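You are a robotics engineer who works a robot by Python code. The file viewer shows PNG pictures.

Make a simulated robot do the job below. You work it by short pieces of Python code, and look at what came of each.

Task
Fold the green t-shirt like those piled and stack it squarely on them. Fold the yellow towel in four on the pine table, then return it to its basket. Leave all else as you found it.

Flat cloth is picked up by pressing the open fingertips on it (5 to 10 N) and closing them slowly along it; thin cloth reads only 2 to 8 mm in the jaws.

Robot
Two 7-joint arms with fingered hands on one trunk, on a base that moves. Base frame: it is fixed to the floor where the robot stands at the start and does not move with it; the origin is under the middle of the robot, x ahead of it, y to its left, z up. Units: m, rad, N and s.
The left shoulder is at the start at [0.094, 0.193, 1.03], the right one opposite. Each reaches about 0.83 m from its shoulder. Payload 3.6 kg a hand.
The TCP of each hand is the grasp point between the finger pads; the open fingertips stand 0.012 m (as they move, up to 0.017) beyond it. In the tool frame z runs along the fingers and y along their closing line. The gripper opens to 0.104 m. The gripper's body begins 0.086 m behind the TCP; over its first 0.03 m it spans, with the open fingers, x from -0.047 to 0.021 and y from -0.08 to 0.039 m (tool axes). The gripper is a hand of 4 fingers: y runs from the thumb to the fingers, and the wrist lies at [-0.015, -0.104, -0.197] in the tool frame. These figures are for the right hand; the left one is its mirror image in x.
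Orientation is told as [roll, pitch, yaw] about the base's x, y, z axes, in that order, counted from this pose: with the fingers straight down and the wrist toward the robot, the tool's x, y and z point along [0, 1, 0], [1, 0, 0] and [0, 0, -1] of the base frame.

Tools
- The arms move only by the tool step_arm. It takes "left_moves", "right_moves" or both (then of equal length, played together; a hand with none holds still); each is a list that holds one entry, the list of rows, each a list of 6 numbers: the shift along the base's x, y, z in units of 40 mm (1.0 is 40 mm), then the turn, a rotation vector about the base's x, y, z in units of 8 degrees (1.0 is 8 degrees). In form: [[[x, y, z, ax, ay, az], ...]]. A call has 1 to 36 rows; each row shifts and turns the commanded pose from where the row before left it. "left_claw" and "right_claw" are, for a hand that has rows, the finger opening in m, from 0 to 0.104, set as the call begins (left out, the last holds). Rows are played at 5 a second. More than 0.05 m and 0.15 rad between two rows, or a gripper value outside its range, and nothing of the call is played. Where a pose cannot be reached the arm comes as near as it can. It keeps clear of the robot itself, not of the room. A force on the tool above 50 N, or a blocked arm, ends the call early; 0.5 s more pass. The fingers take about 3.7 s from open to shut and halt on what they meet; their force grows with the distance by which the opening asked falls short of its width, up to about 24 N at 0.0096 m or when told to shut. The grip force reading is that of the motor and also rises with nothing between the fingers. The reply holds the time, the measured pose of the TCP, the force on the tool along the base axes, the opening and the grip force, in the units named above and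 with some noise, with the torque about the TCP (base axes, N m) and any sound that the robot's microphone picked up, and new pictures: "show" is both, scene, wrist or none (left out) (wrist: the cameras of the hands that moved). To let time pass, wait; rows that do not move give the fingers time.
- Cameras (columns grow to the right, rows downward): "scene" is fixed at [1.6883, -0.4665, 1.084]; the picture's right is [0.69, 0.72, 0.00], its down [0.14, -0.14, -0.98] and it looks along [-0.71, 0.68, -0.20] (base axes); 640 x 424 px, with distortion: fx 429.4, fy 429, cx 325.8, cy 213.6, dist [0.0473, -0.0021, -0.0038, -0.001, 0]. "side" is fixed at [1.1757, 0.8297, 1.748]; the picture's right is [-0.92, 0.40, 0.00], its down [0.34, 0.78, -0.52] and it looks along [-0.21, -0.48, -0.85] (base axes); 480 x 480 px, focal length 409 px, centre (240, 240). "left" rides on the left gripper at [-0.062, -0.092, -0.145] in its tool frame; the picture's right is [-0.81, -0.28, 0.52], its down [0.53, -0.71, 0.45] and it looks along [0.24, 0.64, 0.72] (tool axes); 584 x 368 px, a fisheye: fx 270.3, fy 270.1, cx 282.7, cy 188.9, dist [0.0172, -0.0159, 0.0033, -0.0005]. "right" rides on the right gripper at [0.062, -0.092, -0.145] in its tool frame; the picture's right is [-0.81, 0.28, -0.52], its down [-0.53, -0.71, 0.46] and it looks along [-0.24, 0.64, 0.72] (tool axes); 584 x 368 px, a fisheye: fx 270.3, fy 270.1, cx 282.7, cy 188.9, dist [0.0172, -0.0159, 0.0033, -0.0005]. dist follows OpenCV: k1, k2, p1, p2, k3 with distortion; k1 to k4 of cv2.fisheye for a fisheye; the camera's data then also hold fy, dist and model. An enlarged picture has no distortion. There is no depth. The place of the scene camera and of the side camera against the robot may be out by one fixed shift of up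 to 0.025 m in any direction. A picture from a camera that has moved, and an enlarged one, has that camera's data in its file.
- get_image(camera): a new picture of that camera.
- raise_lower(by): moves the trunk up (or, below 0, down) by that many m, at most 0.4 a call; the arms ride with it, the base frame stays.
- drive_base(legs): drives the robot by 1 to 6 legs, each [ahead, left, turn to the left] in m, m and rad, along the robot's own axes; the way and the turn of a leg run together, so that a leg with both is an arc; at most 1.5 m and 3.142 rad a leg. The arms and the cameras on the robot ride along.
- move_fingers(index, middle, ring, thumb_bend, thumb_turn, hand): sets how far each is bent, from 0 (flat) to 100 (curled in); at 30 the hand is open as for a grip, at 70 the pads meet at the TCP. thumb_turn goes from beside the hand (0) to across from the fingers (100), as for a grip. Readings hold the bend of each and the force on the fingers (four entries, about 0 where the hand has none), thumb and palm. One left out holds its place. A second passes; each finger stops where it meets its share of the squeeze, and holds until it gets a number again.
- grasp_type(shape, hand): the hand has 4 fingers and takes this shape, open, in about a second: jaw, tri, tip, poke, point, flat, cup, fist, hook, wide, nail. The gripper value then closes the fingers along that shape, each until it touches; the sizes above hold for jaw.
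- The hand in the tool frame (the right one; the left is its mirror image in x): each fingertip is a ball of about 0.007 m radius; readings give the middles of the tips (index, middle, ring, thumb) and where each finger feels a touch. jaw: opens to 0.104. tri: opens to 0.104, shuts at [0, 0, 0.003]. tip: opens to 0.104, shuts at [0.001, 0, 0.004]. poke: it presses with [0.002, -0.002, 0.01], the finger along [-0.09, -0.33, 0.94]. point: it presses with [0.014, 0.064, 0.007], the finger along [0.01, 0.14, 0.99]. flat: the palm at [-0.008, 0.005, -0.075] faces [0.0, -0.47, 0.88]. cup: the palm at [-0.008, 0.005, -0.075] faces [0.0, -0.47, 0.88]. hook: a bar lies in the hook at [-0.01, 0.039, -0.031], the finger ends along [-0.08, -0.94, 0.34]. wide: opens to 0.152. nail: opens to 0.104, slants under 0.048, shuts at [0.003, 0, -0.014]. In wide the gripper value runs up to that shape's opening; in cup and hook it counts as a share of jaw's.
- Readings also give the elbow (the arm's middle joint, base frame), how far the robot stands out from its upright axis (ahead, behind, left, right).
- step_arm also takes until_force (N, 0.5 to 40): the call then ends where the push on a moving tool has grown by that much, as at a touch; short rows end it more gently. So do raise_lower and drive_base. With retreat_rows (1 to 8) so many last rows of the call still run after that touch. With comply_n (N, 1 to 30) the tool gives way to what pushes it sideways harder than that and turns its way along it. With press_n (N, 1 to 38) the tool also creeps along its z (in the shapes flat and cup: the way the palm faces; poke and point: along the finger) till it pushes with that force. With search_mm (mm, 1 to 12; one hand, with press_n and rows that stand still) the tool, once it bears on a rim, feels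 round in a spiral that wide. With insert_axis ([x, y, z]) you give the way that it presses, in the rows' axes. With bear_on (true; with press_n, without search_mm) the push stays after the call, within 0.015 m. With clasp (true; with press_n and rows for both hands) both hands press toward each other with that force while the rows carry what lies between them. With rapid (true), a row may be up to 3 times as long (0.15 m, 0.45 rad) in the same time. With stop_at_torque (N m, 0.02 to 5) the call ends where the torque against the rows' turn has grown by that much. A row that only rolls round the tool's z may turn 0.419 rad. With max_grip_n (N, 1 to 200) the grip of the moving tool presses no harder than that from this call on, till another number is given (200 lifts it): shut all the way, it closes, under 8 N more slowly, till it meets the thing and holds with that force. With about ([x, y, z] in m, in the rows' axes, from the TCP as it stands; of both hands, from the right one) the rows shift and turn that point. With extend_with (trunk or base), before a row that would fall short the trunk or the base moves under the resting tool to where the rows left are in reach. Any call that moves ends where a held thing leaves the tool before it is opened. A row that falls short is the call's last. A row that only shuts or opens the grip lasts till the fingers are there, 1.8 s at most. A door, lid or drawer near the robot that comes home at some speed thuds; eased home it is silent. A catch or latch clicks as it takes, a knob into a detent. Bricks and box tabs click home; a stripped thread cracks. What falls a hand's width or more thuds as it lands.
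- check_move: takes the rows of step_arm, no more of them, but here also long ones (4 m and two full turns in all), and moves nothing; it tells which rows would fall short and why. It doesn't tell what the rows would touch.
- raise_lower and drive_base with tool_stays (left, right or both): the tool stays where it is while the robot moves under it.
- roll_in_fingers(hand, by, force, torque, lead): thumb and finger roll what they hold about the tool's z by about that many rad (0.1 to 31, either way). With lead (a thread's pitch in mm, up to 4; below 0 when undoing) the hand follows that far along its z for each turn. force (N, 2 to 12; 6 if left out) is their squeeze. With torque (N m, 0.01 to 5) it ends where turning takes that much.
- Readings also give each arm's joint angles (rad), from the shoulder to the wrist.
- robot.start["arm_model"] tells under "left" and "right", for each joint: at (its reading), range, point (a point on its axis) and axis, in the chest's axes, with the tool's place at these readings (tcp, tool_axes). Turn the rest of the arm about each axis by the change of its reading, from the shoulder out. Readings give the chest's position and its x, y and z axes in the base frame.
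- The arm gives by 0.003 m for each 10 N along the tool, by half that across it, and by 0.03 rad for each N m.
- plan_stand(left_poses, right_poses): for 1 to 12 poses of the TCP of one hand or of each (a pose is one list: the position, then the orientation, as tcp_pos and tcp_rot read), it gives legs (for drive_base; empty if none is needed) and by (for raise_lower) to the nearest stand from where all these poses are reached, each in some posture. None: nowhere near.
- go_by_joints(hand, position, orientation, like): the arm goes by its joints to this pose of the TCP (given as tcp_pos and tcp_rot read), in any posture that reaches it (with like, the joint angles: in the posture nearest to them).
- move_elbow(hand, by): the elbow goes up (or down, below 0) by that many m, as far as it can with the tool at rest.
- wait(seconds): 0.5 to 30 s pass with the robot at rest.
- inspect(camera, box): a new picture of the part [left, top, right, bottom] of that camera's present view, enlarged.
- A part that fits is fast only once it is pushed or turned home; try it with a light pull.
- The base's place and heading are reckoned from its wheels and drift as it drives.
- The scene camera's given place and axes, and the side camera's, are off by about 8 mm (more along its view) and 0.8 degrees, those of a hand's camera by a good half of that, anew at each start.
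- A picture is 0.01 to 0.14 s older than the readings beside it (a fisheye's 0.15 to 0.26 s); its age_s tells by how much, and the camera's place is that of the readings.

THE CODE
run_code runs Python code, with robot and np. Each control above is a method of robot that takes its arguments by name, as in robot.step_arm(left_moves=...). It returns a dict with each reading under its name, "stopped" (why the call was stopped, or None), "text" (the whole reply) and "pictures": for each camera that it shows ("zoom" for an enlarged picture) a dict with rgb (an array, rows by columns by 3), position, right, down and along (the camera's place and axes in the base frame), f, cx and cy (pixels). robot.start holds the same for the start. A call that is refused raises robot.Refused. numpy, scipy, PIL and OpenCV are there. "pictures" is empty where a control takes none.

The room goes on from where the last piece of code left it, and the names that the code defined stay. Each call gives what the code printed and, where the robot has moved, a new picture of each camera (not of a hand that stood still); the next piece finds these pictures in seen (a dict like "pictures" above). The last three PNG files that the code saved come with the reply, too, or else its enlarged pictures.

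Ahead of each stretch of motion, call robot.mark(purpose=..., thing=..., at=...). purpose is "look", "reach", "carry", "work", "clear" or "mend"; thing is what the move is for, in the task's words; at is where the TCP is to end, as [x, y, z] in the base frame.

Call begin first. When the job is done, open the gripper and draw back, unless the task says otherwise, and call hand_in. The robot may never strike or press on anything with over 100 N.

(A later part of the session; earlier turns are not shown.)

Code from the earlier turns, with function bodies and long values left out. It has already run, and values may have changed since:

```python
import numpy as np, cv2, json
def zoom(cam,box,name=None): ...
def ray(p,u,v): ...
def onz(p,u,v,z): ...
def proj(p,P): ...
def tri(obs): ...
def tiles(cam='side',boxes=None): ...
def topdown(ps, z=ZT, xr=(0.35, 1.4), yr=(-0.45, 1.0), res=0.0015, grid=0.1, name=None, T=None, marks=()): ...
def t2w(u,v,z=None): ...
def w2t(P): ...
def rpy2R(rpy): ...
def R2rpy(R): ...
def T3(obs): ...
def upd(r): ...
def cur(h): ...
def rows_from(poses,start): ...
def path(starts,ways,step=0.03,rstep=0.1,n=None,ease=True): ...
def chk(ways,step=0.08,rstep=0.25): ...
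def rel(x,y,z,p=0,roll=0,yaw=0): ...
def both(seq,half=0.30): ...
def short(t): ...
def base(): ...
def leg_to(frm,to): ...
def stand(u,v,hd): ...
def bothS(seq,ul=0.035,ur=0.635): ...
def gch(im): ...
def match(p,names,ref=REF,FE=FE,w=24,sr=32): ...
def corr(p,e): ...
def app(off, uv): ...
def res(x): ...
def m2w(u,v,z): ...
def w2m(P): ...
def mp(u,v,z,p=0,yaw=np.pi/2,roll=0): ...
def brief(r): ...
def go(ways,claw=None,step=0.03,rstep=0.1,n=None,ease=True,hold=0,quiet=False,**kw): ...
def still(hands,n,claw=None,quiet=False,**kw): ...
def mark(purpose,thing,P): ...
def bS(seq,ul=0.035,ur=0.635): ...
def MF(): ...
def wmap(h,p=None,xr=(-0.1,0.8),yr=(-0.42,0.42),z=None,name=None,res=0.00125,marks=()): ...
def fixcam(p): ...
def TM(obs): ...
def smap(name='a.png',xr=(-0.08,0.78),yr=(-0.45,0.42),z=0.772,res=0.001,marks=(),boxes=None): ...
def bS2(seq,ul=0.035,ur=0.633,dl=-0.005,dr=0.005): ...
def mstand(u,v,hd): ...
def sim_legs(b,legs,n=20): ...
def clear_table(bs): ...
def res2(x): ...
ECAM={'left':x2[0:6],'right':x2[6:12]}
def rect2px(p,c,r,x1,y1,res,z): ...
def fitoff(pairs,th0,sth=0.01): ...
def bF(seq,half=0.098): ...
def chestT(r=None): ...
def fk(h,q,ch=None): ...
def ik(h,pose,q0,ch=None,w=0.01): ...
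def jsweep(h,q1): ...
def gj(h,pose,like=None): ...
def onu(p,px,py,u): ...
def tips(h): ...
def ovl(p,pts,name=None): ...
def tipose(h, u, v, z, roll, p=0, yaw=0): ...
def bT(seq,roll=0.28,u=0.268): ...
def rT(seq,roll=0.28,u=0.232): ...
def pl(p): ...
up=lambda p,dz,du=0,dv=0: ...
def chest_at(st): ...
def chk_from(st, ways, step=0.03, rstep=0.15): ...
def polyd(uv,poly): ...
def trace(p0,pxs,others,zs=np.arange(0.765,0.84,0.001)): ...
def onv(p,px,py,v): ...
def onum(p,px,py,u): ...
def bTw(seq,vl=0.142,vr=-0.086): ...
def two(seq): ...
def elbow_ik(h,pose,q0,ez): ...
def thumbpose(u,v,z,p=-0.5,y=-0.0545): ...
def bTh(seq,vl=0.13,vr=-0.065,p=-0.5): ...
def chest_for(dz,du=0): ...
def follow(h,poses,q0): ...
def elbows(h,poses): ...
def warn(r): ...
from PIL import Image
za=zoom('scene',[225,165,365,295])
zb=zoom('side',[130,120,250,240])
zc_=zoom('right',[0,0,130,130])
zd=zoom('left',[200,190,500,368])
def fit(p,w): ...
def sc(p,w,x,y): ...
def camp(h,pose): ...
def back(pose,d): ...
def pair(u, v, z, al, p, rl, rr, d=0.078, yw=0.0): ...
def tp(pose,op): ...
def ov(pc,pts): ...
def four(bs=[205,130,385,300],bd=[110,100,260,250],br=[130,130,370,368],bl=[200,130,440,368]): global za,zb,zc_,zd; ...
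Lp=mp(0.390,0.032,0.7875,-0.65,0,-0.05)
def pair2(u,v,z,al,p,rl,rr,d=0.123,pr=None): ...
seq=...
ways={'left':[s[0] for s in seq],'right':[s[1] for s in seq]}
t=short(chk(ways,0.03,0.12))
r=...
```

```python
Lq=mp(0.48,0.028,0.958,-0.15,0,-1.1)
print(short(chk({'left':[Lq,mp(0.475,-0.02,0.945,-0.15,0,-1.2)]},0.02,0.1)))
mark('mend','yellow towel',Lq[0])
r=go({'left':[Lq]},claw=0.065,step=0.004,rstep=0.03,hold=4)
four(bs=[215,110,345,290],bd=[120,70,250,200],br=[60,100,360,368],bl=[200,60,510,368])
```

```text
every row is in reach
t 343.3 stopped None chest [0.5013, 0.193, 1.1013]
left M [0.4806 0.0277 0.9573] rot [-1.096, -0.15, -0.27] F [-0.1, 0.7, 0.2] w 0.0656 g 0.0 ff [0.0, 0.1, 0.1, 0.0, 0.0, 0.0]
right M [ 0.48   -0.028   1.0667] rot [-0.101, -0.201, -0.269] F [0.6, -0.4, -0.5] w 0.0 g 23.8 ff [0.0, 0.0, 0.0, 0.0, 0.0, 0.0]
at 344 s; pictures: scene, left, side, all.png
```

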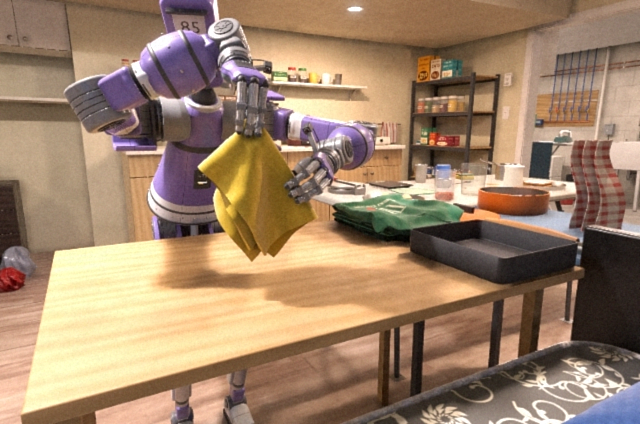

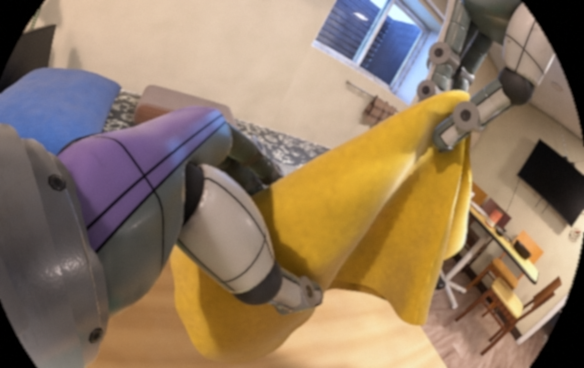

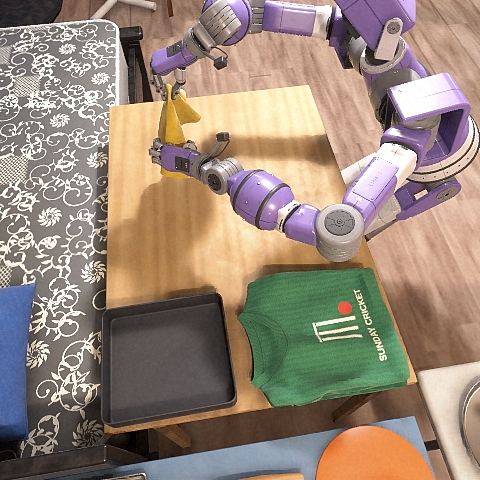

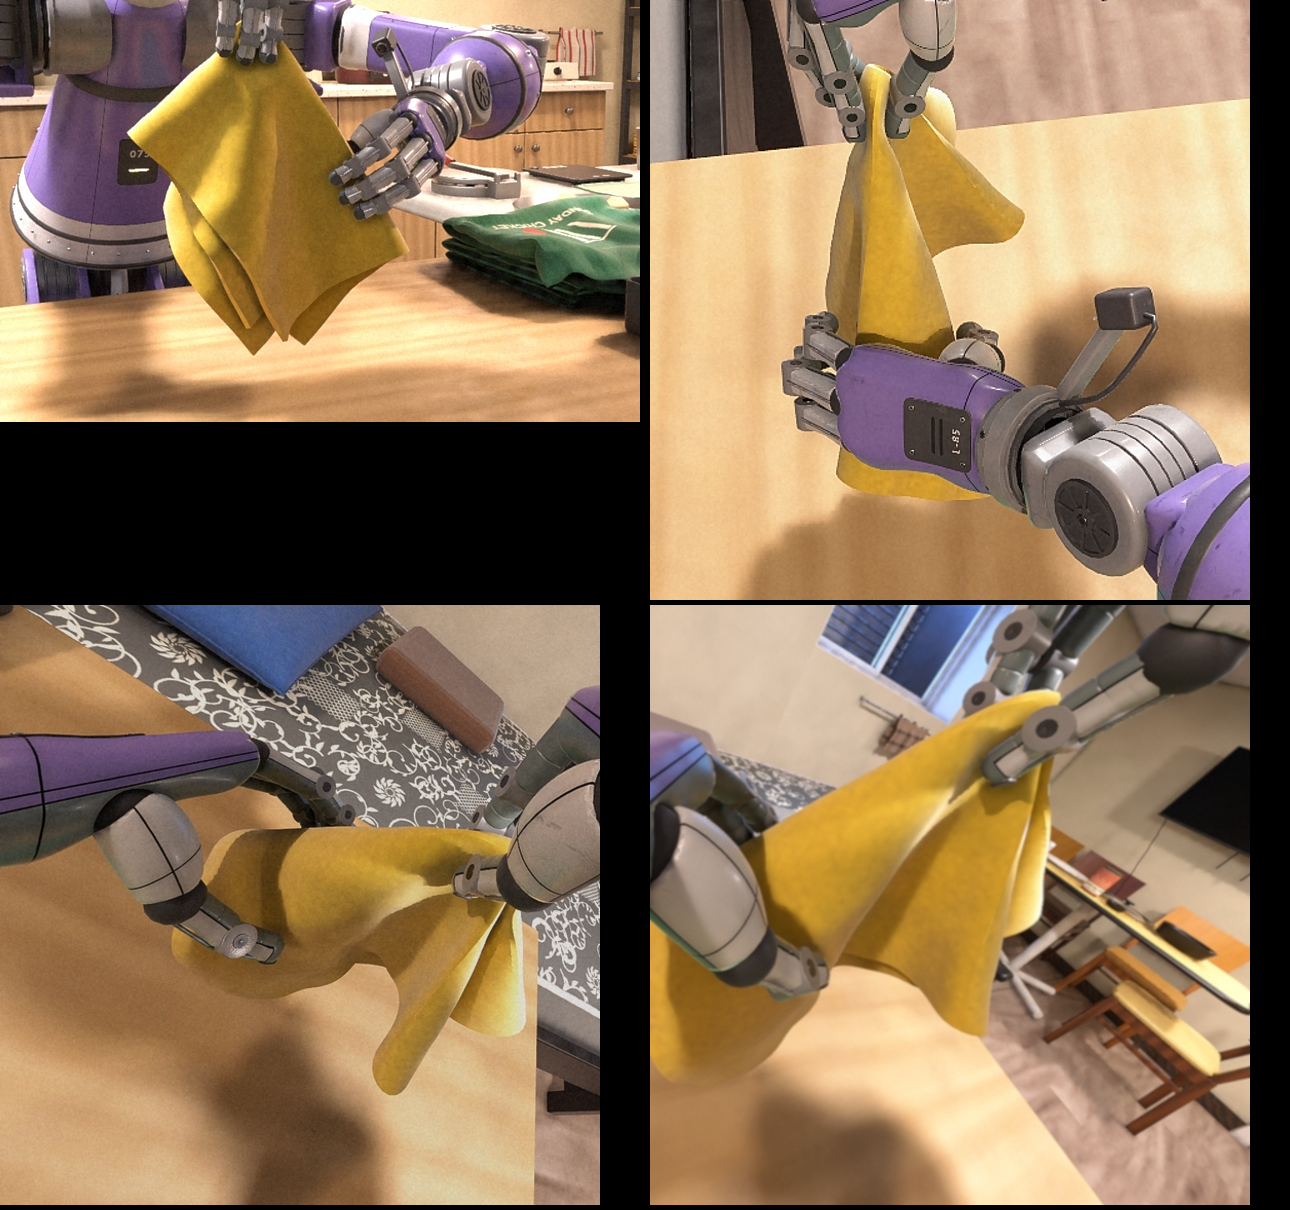

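```python
Lq=mp(0.478,0.007,0.947,-0.15,0,-1.1)
mark('mend','yellow towel',Lq[0])
r=still(['left'],2,claw=0.085,quiet=True)
r=go({'left':[Lq]},step=0.008,rstep=0.03,quiet=True)
r=still(['left'],9,claw=0.0); print(r['left_fingertips'], r['right_fingertips'])
four(bs=[215,110,345,290],bd=[120,70,250,200],br=[60,100,360,368],bl=[200,60,510,368])
```

```text
t 350.9 stopped None chest [0.5013, 0.193, 1.1013]
left M [0.4777 0.0079 0.9473] rot [-1.096, -0.15, -0.272] F [-0.2, 0.5, 1.2] w 0.0 g 24.0 ff [0.0, 0.1, 0.0, 0.0, 0.0, 0.0]
right M [ 0.48   -0.0279  1.0665] rot [-0.101, -0.199, -0.269] F [0.6, -0.1, -1.1] w 0.0 g 24.2 ff [0.0, 0.0, 0.0, 0.1, 0.0, 0.1]
[[-0.0072, 0.0051, 0.0051], [0.0077, 0.0065, 0.0053], [0.028, 0.0012, 0.0013], [-0.0015, -0.0143, 0.0039]] [[0.0065, 0.0046, 0.0039], [-0.0121, 0.0041, 0.0058], [-0.0283, -0.0006, 0.0016], [0.0011, -0.0158, 0.0041]]
at 352 s; pictures: scene, left, side, all.png
```

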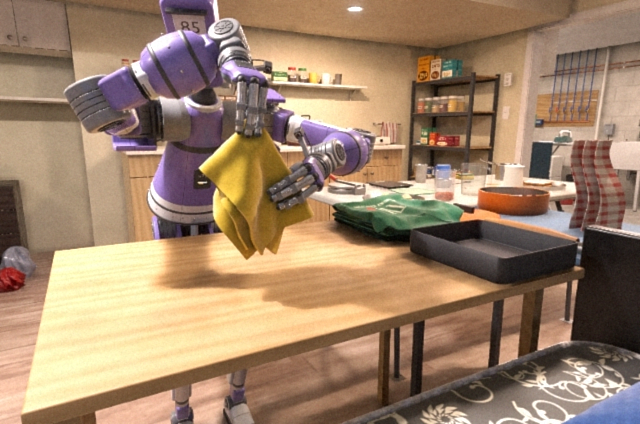

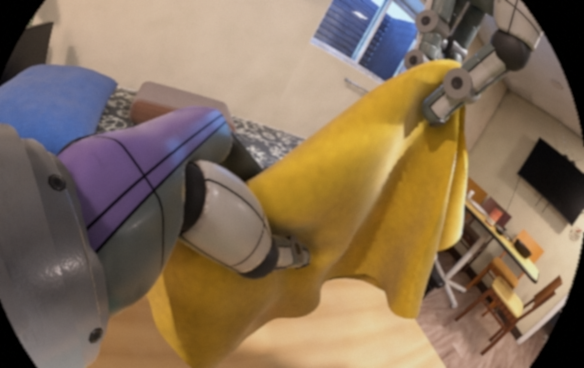

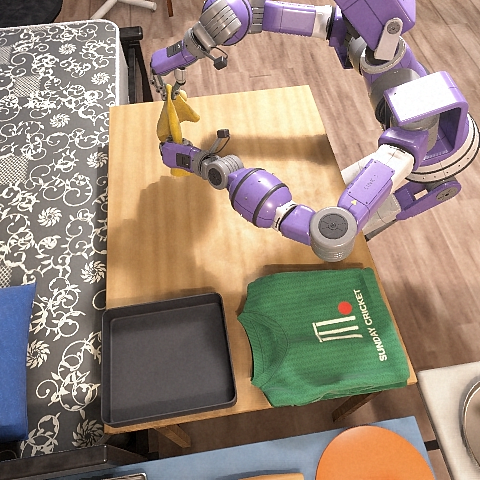

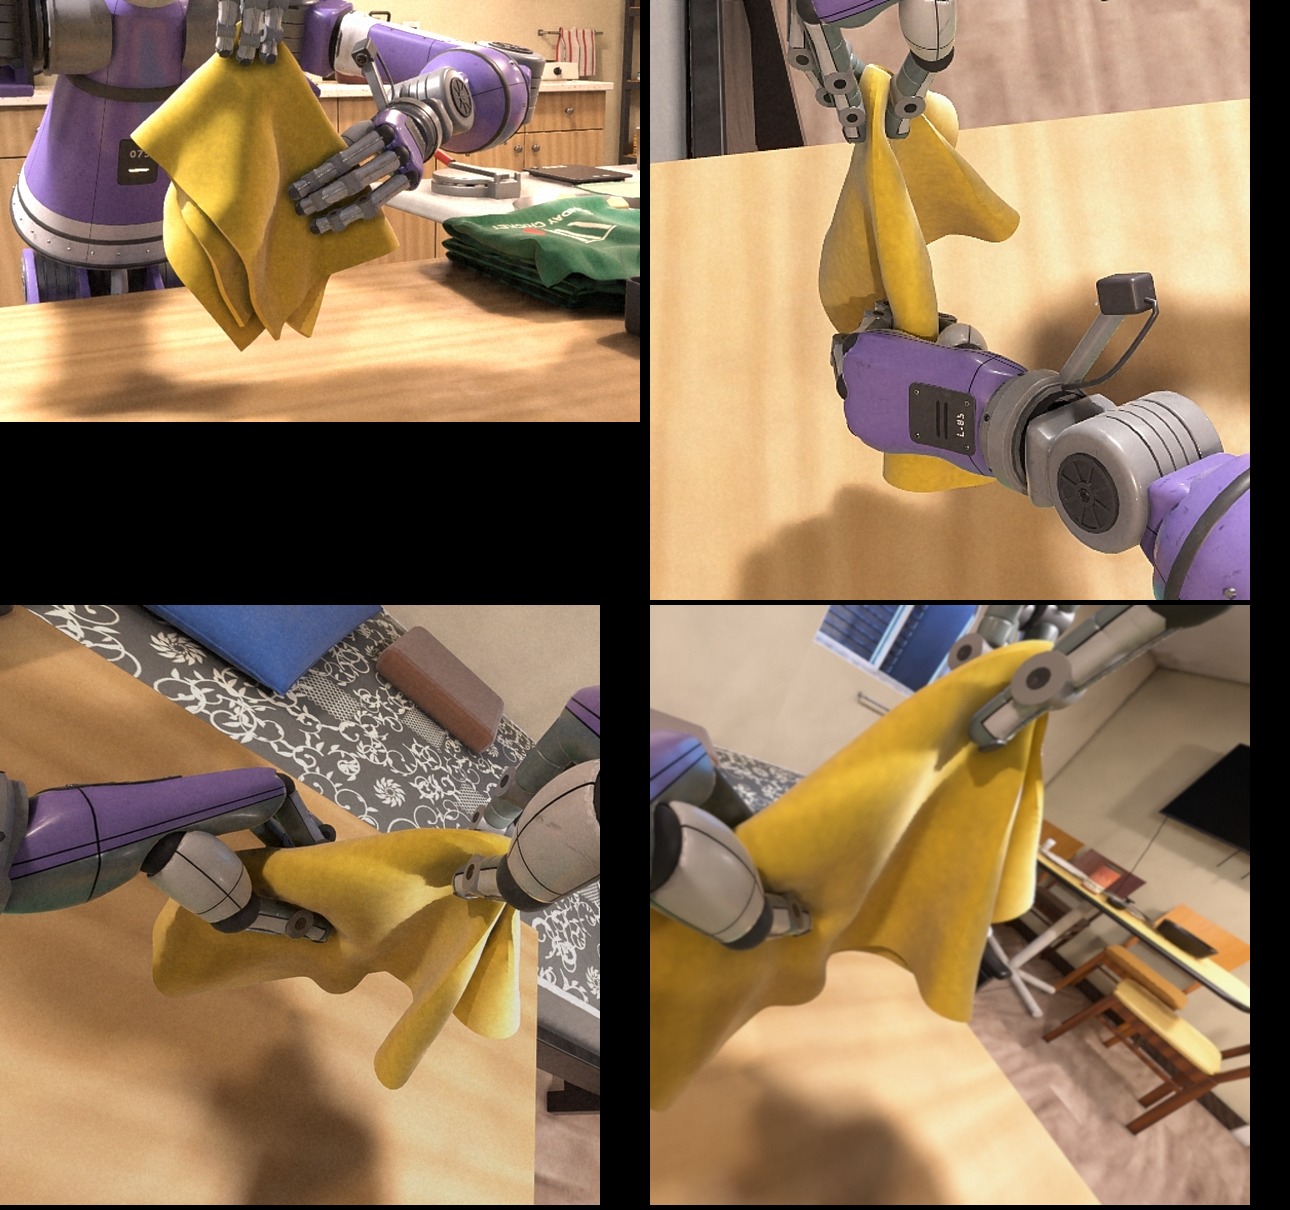

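```python
seq=[pair2(0.49,0.035,0.94,-0.8,-0.2,-0.65,0.35),pair2(0.51,0.055,0.925,-0.33,-0.25,-0.2,0.75)]
for a,b in seq: print(round(np.linalg.norm(camp('left',a)-camp('right',b)),3),end=' ')
ways={'left':[s[0] for s in seq],'right':[s[1] for s in seq]}
t=short(chk(ways,0.03,0.12)); print(t)
if t.startswith('every'):
    mark('work','yellow towel',seq[-1][0][0])
    r=go(ways,step=0.02,rstep=0.075,hold=2)
    four(bs=[205,160,355,295],bd=[130,110,260,240],br=[60,100,360,368],bl=[180,60,490,368])
```

```text
0.149 0.143 every row is in reach
t 358.4 stopped None chest [0.5016, 0.193, 1.0995]
left M [0.5102 0.0545 0.9247] rot [-0.204, -0.253, -0.272] F [0.1, -0.3, 0.3] w 0.0 g 24.2 ff [0.0, 0.0, 0.0, 0.1, 0.0, 0.0]
right M [ 0.5102 -0.0615  0.9657] rot [0.75, -0.246, -0.27] F [1.7, -0.2, -0.4] w 0.0 g 24.4 ff [0.0, 0.1, 0.1, 0.1, 0.1, 0.1]
at 360 s; pictures: scene, right, left, side, all.png
```

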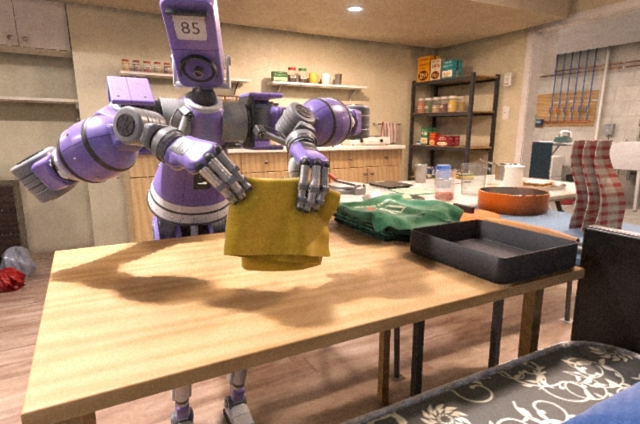

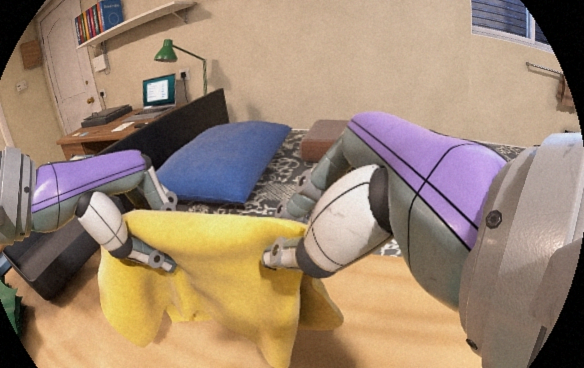

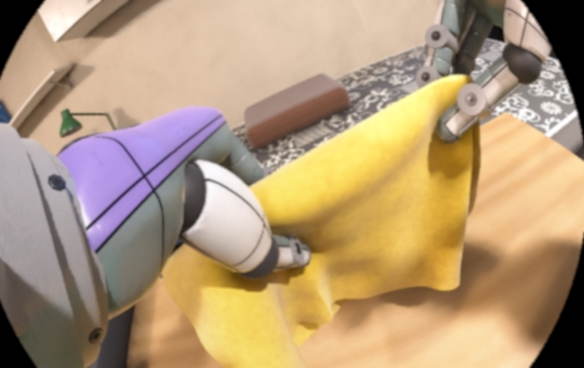

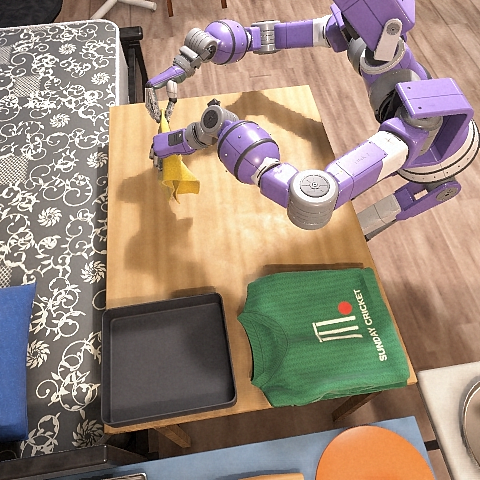

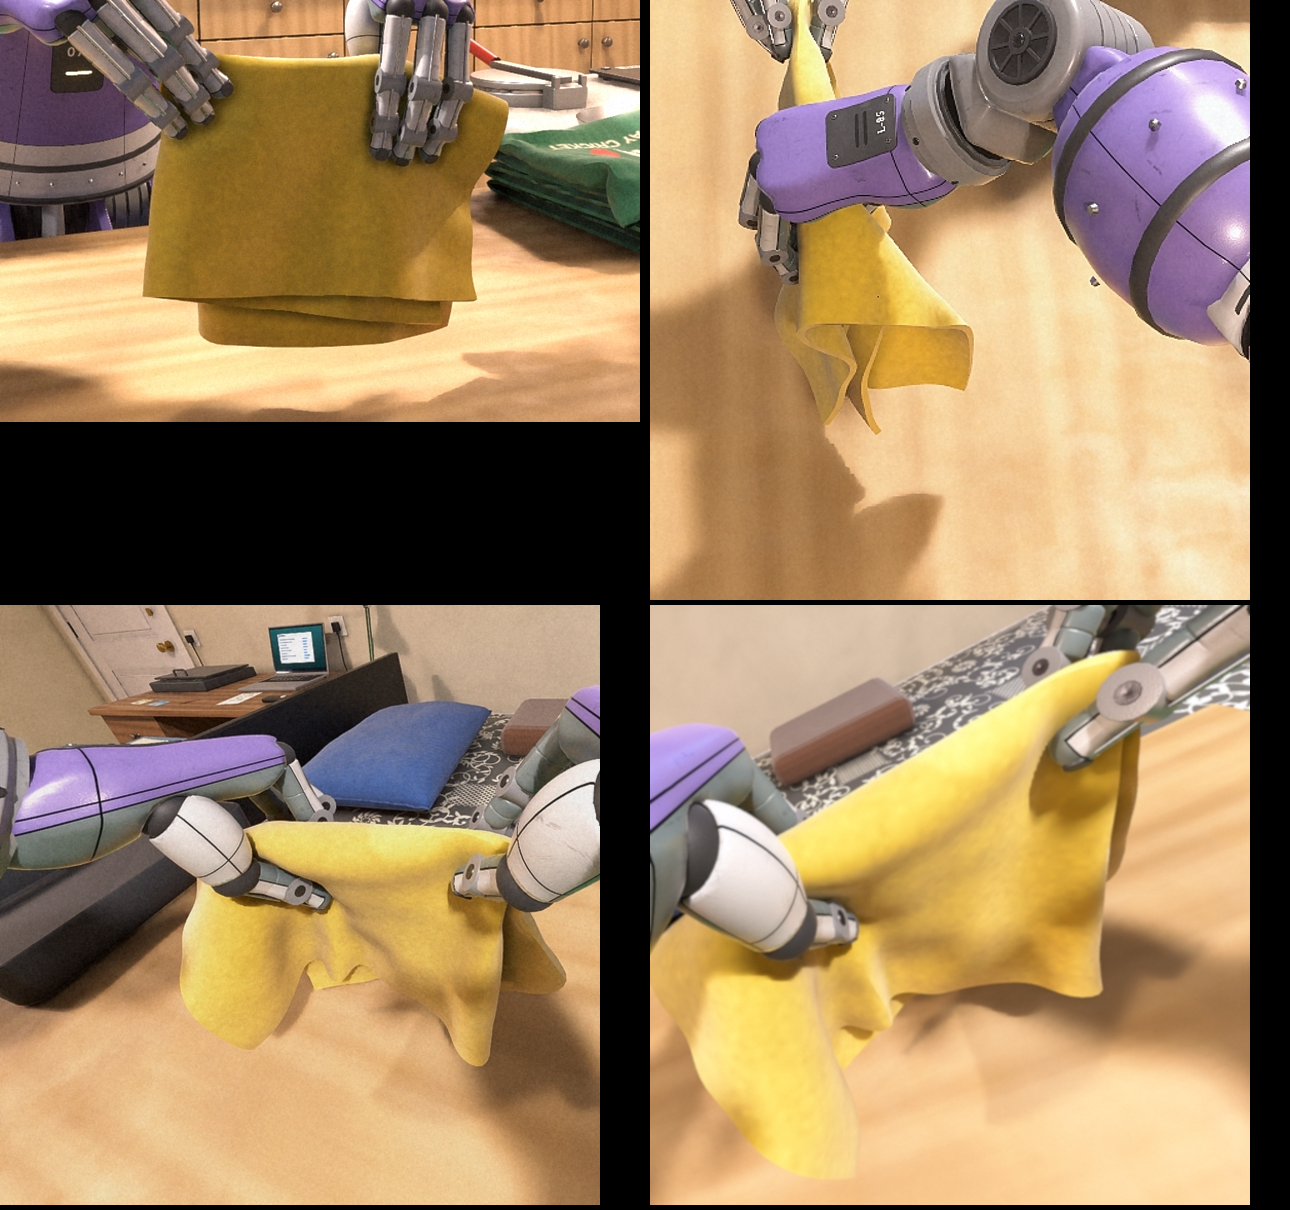

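```python
A=fixcam(za); B=fixcam(zb); Cc=corr(zc_,ECAM['right']); D=corr(zd,ECAM['left'])
print('near right bottom',TM([(Cc,*sc(zc_,600,484,458)),(D,*sc(zd,600,450,388))]))
print('far right bottom',TM([(Cc,*sc(zc_,600,564,377)),(A,*sc(za,640,143,296))]))
print('L1 corner',TM([(Cc,*sc(zc_,600,252,442)),(D,*sc(zd,600,203,572)),(B,*sc(zb,600,316,388))]))
print('L4 corner',TM([(A,*sc(za,640,476,300)),(B,*sc(zb,600,176,422))]))
print('L2/3 corner',TM([(A,*sc(za,640,447,325)),(B,*sc(zb,600,228,433))]))
print('ridge left',TM([(A,*sc(za,640,506,98)),(B,*sc(zb,600,160,326))]),TM([(A,*sc(za,640,506,98)),(B,*sc(zb,600,320,328))]))
z5=zoom('right',[230,230,370,368]); z6=zoom('side',[150,150,215,215])
W=Image.new('RGB',(1300,640)); W.paste(fit(z5,640),(0,0)); W.paste(fit(z6,640),(645,0)); W.save('/tmp/all.png')
```

```text
near right bottom (array([ 0.477 , -0.0606,  0.8033]), [0.0011, 0.0011])
far right bottom (array([ 0.5203, -0.1103,  0.8479]), [0.0028, 0.0028])
L1 corner (array([0.4376, 0.0985, 0.8189]), [0.0023, 0.005, 0.0031])
L4 corner (array([0.5263, 0.1045, 0.8137]), [0.0006, 0.0006])
L2/3 corner (array([0.4974, 0.0987, 0.7888]), [0.0009, 0.0009])
ridge left (array([0.5167, 0.1348, 0.9433]), [0.0033, 0.0033]) (array([0.4397, 0.1651, 0.94  ]), [0.013, 0.013])
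at 361 s; pictures: all.png
```

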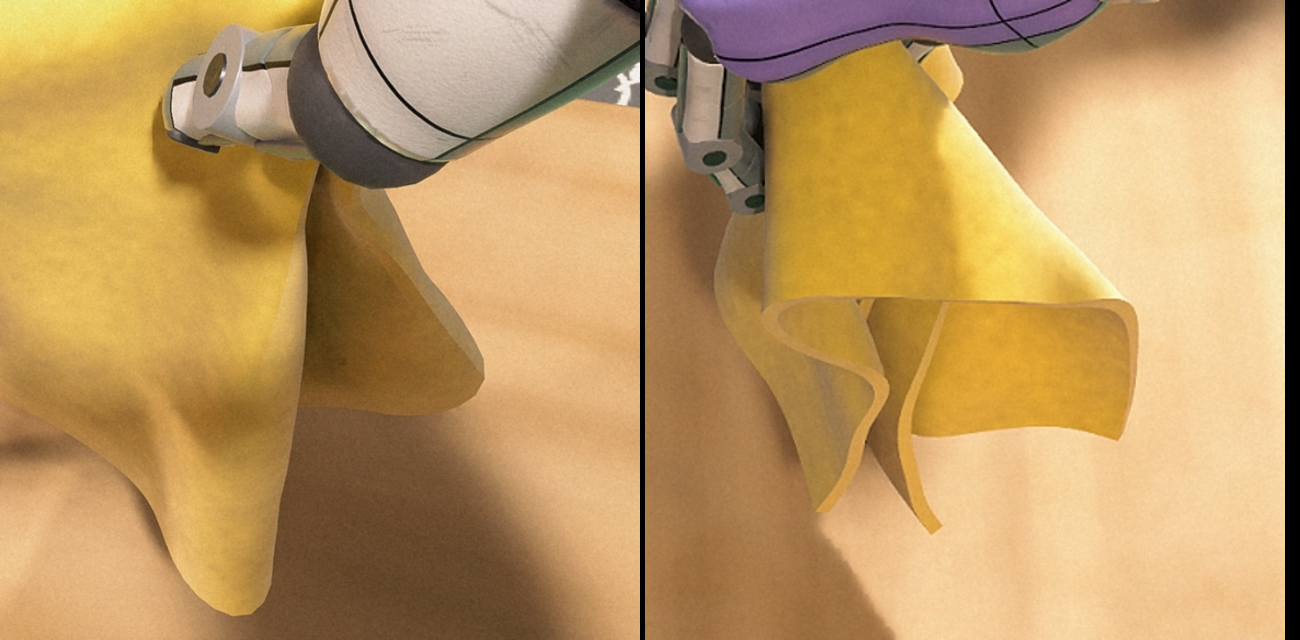

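```python
seq=[pair2(0.50,0.055,0.975,0.1,-0.22,0.08,0.98),pair2(0.49,0.055,1.015,0.6,-0.2,0.38,1.2)]
for a,b in seq: print(round(np.linalg.norm(camp('left',a)-camp('right',b)),3),end=' ')
ways={'left':[s[0] for s in seq],'right':[s[1] for s in seq]}
t=short(chk(ways,0.03,0.12)); print(t)
if t.startswith('every'):
    mark('mend','yellow towel',seq[-1][1][0])
    r=go(ways,step=0.02,rstep=0.075,quiet=True)
    r=still(['right'],8,claw=0.075)
    four(bs=[205,140,355,295],bd=[130,100,260,230],br=[60,100,360,368],bl=[180,60,490,368])
```

```text
0.137 0.126 every row is in reach
t 366.9 stopped None chest [0.5014, 0.193, 1.1009]
left M [0.4901 0.0551 1.0152] rot [0.379, -0.196, -0.274] F [0.1, 0.6, -0.9] w 0.0 g 24.3 ff [0.0, 0.0, 0.0, 0.1, 0.0, 0.1]
right M [ 0.4905 -0.0458  0.9476] rot [1.206, -0.204, -0.272] F [1.9, -0.9, 0.3] w 0.0744 g 0.0 ff [0.0, 0.0, 0.0, 0.0, 0.1, 0.0]
at 367 s; pictures: scene, right, left, side, all.png
```

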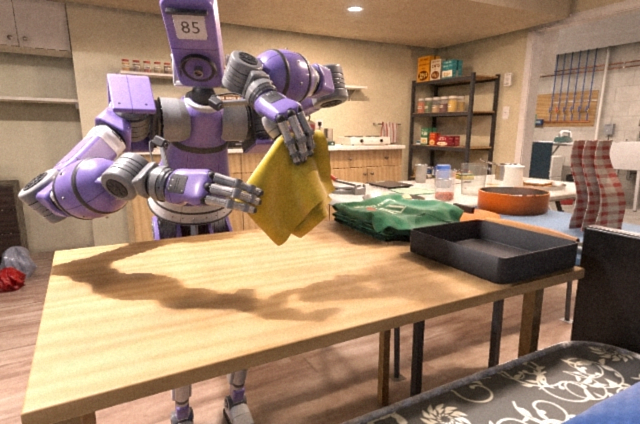

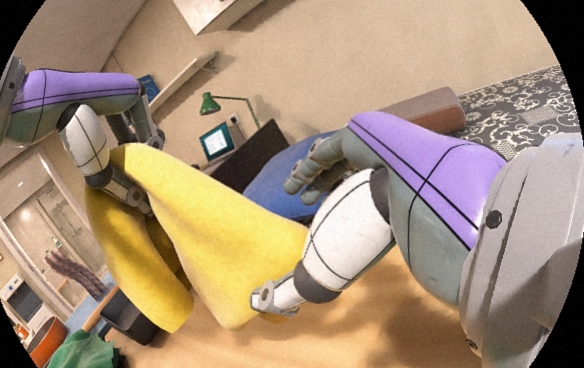

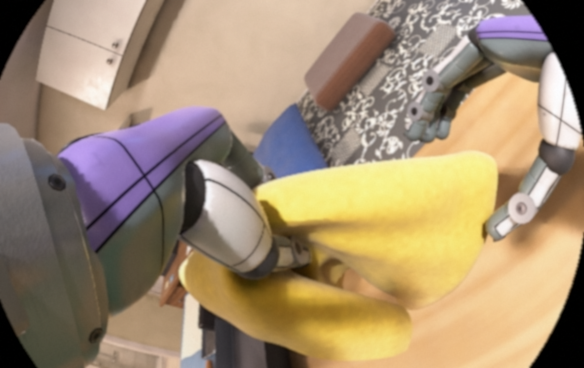

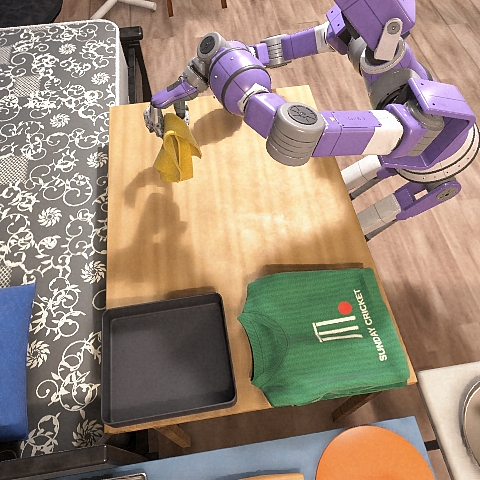

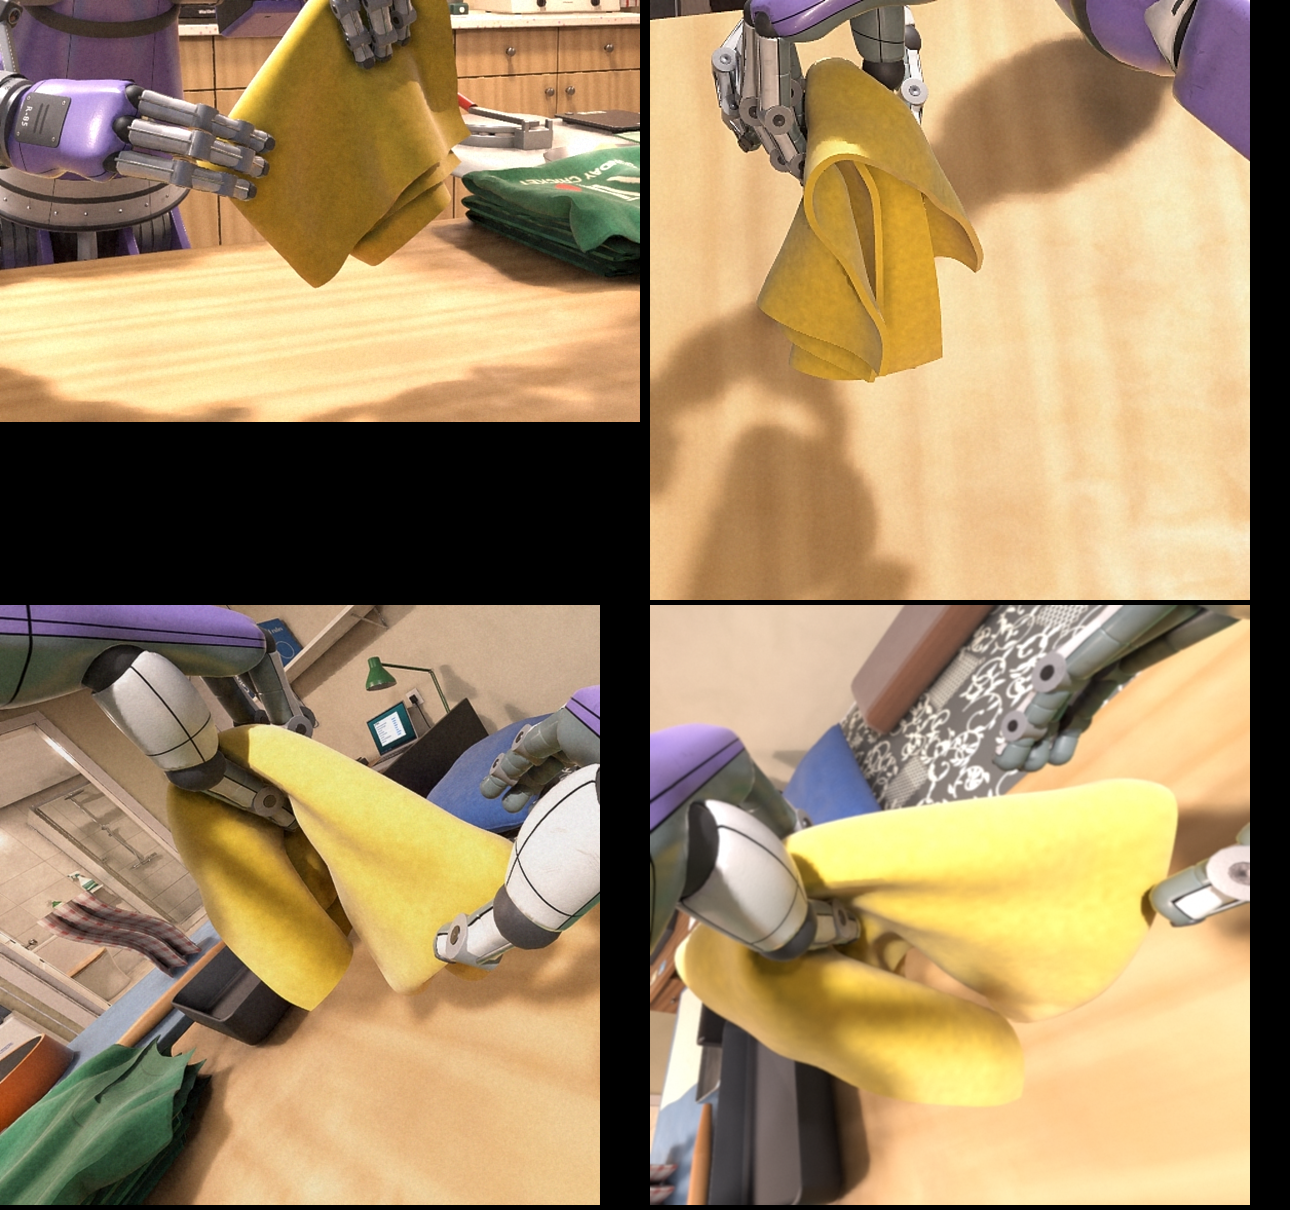

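```python
z5=zoom('right',[170,200,340,368]); z6=zoom('left',[350,110,560,340]); z7=zoom('scene',[222,160,322,255]); z8=zoom('side',[145,100,205,160])
W=Image.new('RGB',(1300,1290)); W.paste(fit(z5,640),(0,0)); W.paste(fit(z6,640),(645,0)); W.paste(fit(z7,640),(0,645)); W.paste(fit(z8,640),(645,645)); W.save('/tmp/all.png')
```

```text
at 367 s; pictures: all.png
```

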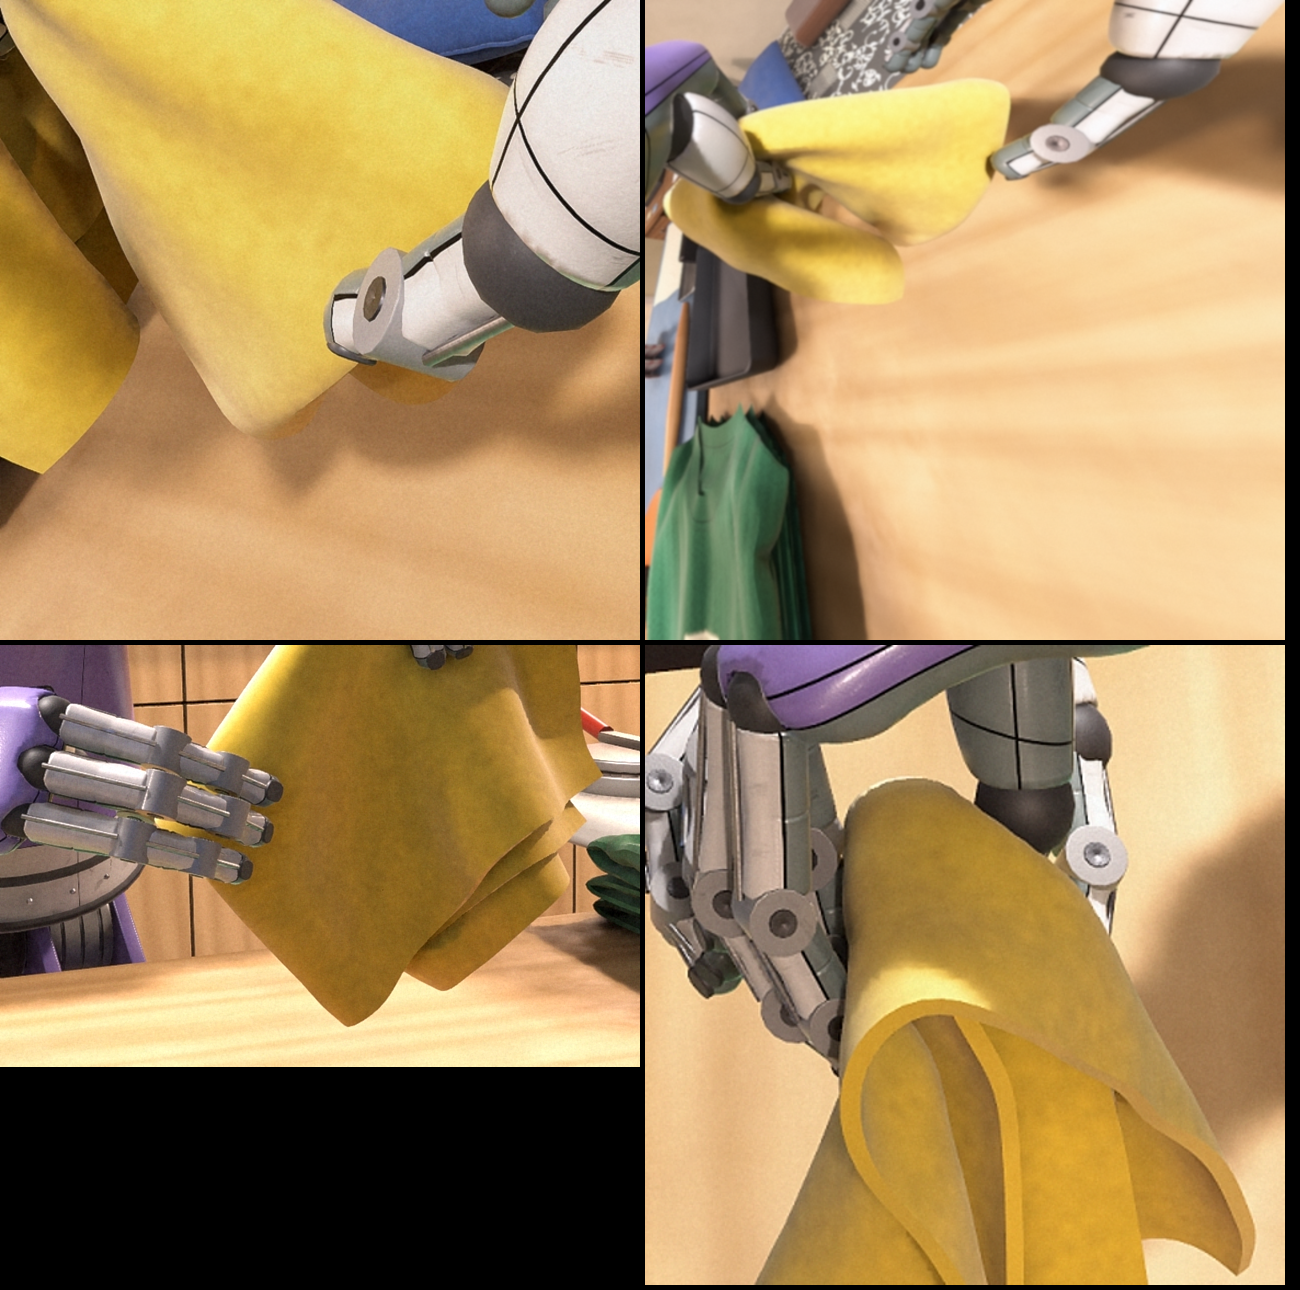

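```python
R5=corr(z5,ECAM['right']); L6=corr(z6,ECAM['left']); S7=fixcam(z7)
print('ridge end',TM([(L6,*sc(z6,640,356,88)),(S7,*sc(z7,640,158,177))]))
print('far corner',TM([(R5,*sc(z5,640,420,403)),(S7,*sc(z7,640,349,380))]))
print('near corner',TM([(R5,*sc(z5,640,285,436)),(S7,*sc(z7,640,443,345))]))
print('near bulge',TM([(R5,*sc(z5,640,250,432)),(L6,*sc(z6,640,275,243))]))
print(tips('right'), w2m(cur('right')[0]), w2m(cur('left')[0]))
```

```text
ridge end (array([ 0.4814, -0.072 ,  0.9397]), [0.0026, 0.0026])
far corner (array([0.4809, 0.0133, 0.8412]), [0.0044, 0.0044])
near corner (array([0.4661, 0.0647, 0.8445]), [0.0003, 0.0003])
near bulge (array([0.4511, 0.044 , 0.8746]), [0.0008, 0.0008])
[array([ 1.07732797, -0.01371617,  0.96154956]), array([ 1.07879659, -0.02112054,  0.94509603]), array([ 1.08028902, -0.03134756,  0.93128297]), array([0.99387616, 0.00642209, 0.93743681])] [ 0.49048735 -0.04575556  0.9476    ] [0.49008944 0.05505762 1.0152    ]
at 367 s; pictures: none, as the robot has not moved
```

```python
def pr(u,v,z,p,d=0.13,rl=-0.15,rr=0.35,dz=0,yaw=0):
    return mp(u,v+d/2,z,p,yaw,rl), mp(u,v-d/2,z+dz,p,yaw,rr)
def W2(seq): return {'left':[s[0] for s in seq],'right':[s[1] for s in seq]}
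seq=[pr(0.42,0,0.93,-0.1,rr=0.7),pr(0.45,0,0.88,0,rr=0.7),pr(0.50,0,0.83,0.2,rr=0.7),pr(0.55,0,0.80,0.35,rr=0.7)]
print(short(chk(W2(seq),0.04,0.15)))
for st in [(-0.16,0.395,0),(-0.14,0.395,0),(-0.14,0.37,0.2)]:
  for pe in (0.35,0.15,0):
    seq=[pr(0.40,0.45,1.0,-0.1,d=0.13,rl=-0.25,rr=0.3),pr(0.46,0.53,0.95,-0.1,rl=-0.25,rr=0.3),pr(0.48,0.53,0.89,0,rl=-0.25,rr=0.3),pr(0.53,0.53,0.83,pe/2,rl=-0.25,rr=0.3),pr(0.585,0.53,0.80,pe,rl=-0.25,rr=0.3)]
    print(st,pe,chk_from(mstand(*st),W2(seq),0.05,0.15)[:420])
```

```text
every row is in reach
(-0.16, 0.395, 0) 0.35 left hand would fall short: row 13 (row 13: the arm is stretched; short by 0.029 m and 0.07 rad; the last pose is in reach with the trunk moved by -0.2 m; with extend_wit | right hand would fall short: row 13 (row 13: the arm is stretched; short by 0.045 m and 0.122 rad; no clear posture reaches the last pose from here; it does with the base
(-0.16, 0.395, 0) 0.15 right hand would fall short: row 13 (row 13: the arm is stretched; short by 0.024 m and 0.035 rad; the last pose is in reach with the trunk moved by -0.2 m; with extend_w
(-0.16, 0.395, 0) 0 every row is in reach
(-0.14, 0.395, 0) 0.35 left hand would fall short: row 13 (row 13: the arm is stretched; short by 0.017 m and 0.052 rad; the last pose is in reach with the trunk moved by -0.1 m; with extend_wi | right hand would fall short: row 13 (row 13: the arm is stretched; short by 0.031 m and 0.087 rad; no clear posture reaches the last pose from here; it does with the base
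(-0.14, 0.395, 0) 0.15 right hand would fall short: row 13 (row 13: the arm is stretched; short by 0.007 m and 0.0 rad; the last pose is in reach with the trunk moved by -0.2 m; with extend_wit
(-0.14, 0.395, 0) 0 every row is in reach
(-0.14, 0.37, 0.2) 0.35 left hand would fall short: row 13 (row 13: the arm is stretched; short by 0.044 m and 0.122 rad; no clear posture reaches the last pose from here; it does with the base  | right hand would fall short: row 13 (row 13: the arm is stretched; short by 0.008 m and 0.017 rad; the last pose is in reach with the trunk moved by -0.05 m; with extend_
(-0.14, 0.37, 0.2) 0.15 left hand would fall short: row 13 (row 13: the arm is stretched; short by 0.02 m and 0.017 rad; the last pose is in reach with the trunk moved by -0.1 m; with extend_wit
(-0.14, 0.37, 0.2) 0 every row is in reach
at 367 s; pictures: scene, side
```

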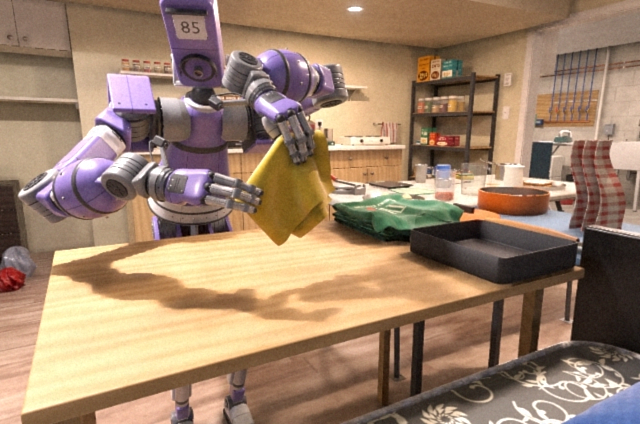

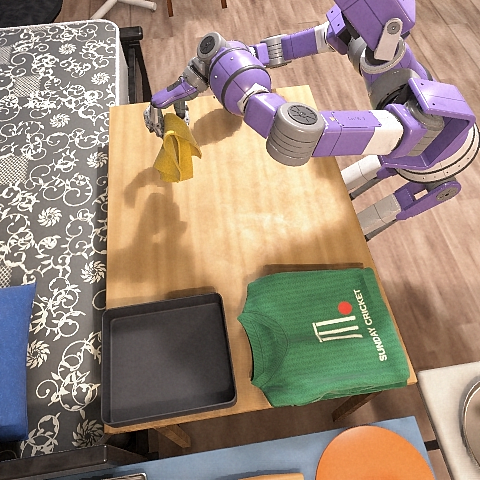

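```python
G=mp(0.478,-0.021,0.937,-0.15,-0.25,1.15)
print(short(chk({'right':[G]},0.02,0.1)), np.linalg.norm(camp('left',cur('left'))-camp('right',G)), np.linalg.norm(cur('left')[0]-G[0]))
mark('reach','yellow towel',G[0])
r=go({'right':[G]},claw=0.09,step=0.008,rstep=0.05,quiet=True)
r=still(['right'],9,claw=0.0); print(r['right_fingertips'])
dd=np.linalg.norm(cur('left')[0]-cur('right')[0]); print(dd)
seq=[pair2(0.45,0.055,0.975,0.35,-0.12,0.1,0.85,d=dd),pair2(0.41,0.055,0.925,-0.12,-0.05,-0.22,0.45,d=dd)]
for a,b in seq: print(round(np.linalg.norm(camp('left',a)-camp('right',b)),3),end=' ')
t=short(chk(W2(seq),0.03,0.12)); print(t)
if t.startswith('every'):
    mark('work','yellow towel',seq[-1][0][0])
    r=go(W2(seq),step=0.02,rstep=0.075,hold=2)
    four(bs=[185,150,335,285],bd=[150,105,280,235],br=[60,100,360,368],bl=[180,60,490,368])
```

```text
every row is in reach 0.08707421047634965 0.11024242778389369
t 374.4 stopped None chest [0.5014, 0.193, 1.1011]
left M [0.4901 0.0551 1.0151] rot [0.38, -0.196, -0.274] F [0.1, 0.3, -1.2] w 0.0 g 24.0 ff [0.0, 0.0, 0.1, 0.0, 0.0, 0.0]
right M [ 0.4776 -0.0221  0.935 ] rot [1.145, -0.147, -0.52] F [1.9, -1.1, 0.2] w 0.0 g 24.3 ff [0.0, 0.0, 0.0, 0.0, 0.0, 0.0]
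[[0.0068, 0.0039, 0.005], [-0.0107, 0.004, 0.0056], [-0.0277, 0.0001, 0.0007], [-0.0006, -0.0157, 0.003]]
0.1123902575848991
0.104 0.092 every row is in reach
t 377.5 stopped None chest [0.501, 0.193, 1.103]
left M [0.41   0.0552 0.9253] rot [-0.218, -0.049, -0.264] F [-0.2, 0.3, 0.0] w 0.0 g 24.0 ff [0.1, 0.0, 0.1, 0.1, 0.0, 0.0]
right M [ 0.4096 -0.0565  0.9384] rot [0.45, -0.052, -0.274] F [1.6, -0.3, -0.5] w 0.0 g 24.2 ff [0.0, 0.0, 0.0, 0.0, 0.0, 0.1]
at 378 s; pictures: scene, right, left, side, all.png
```

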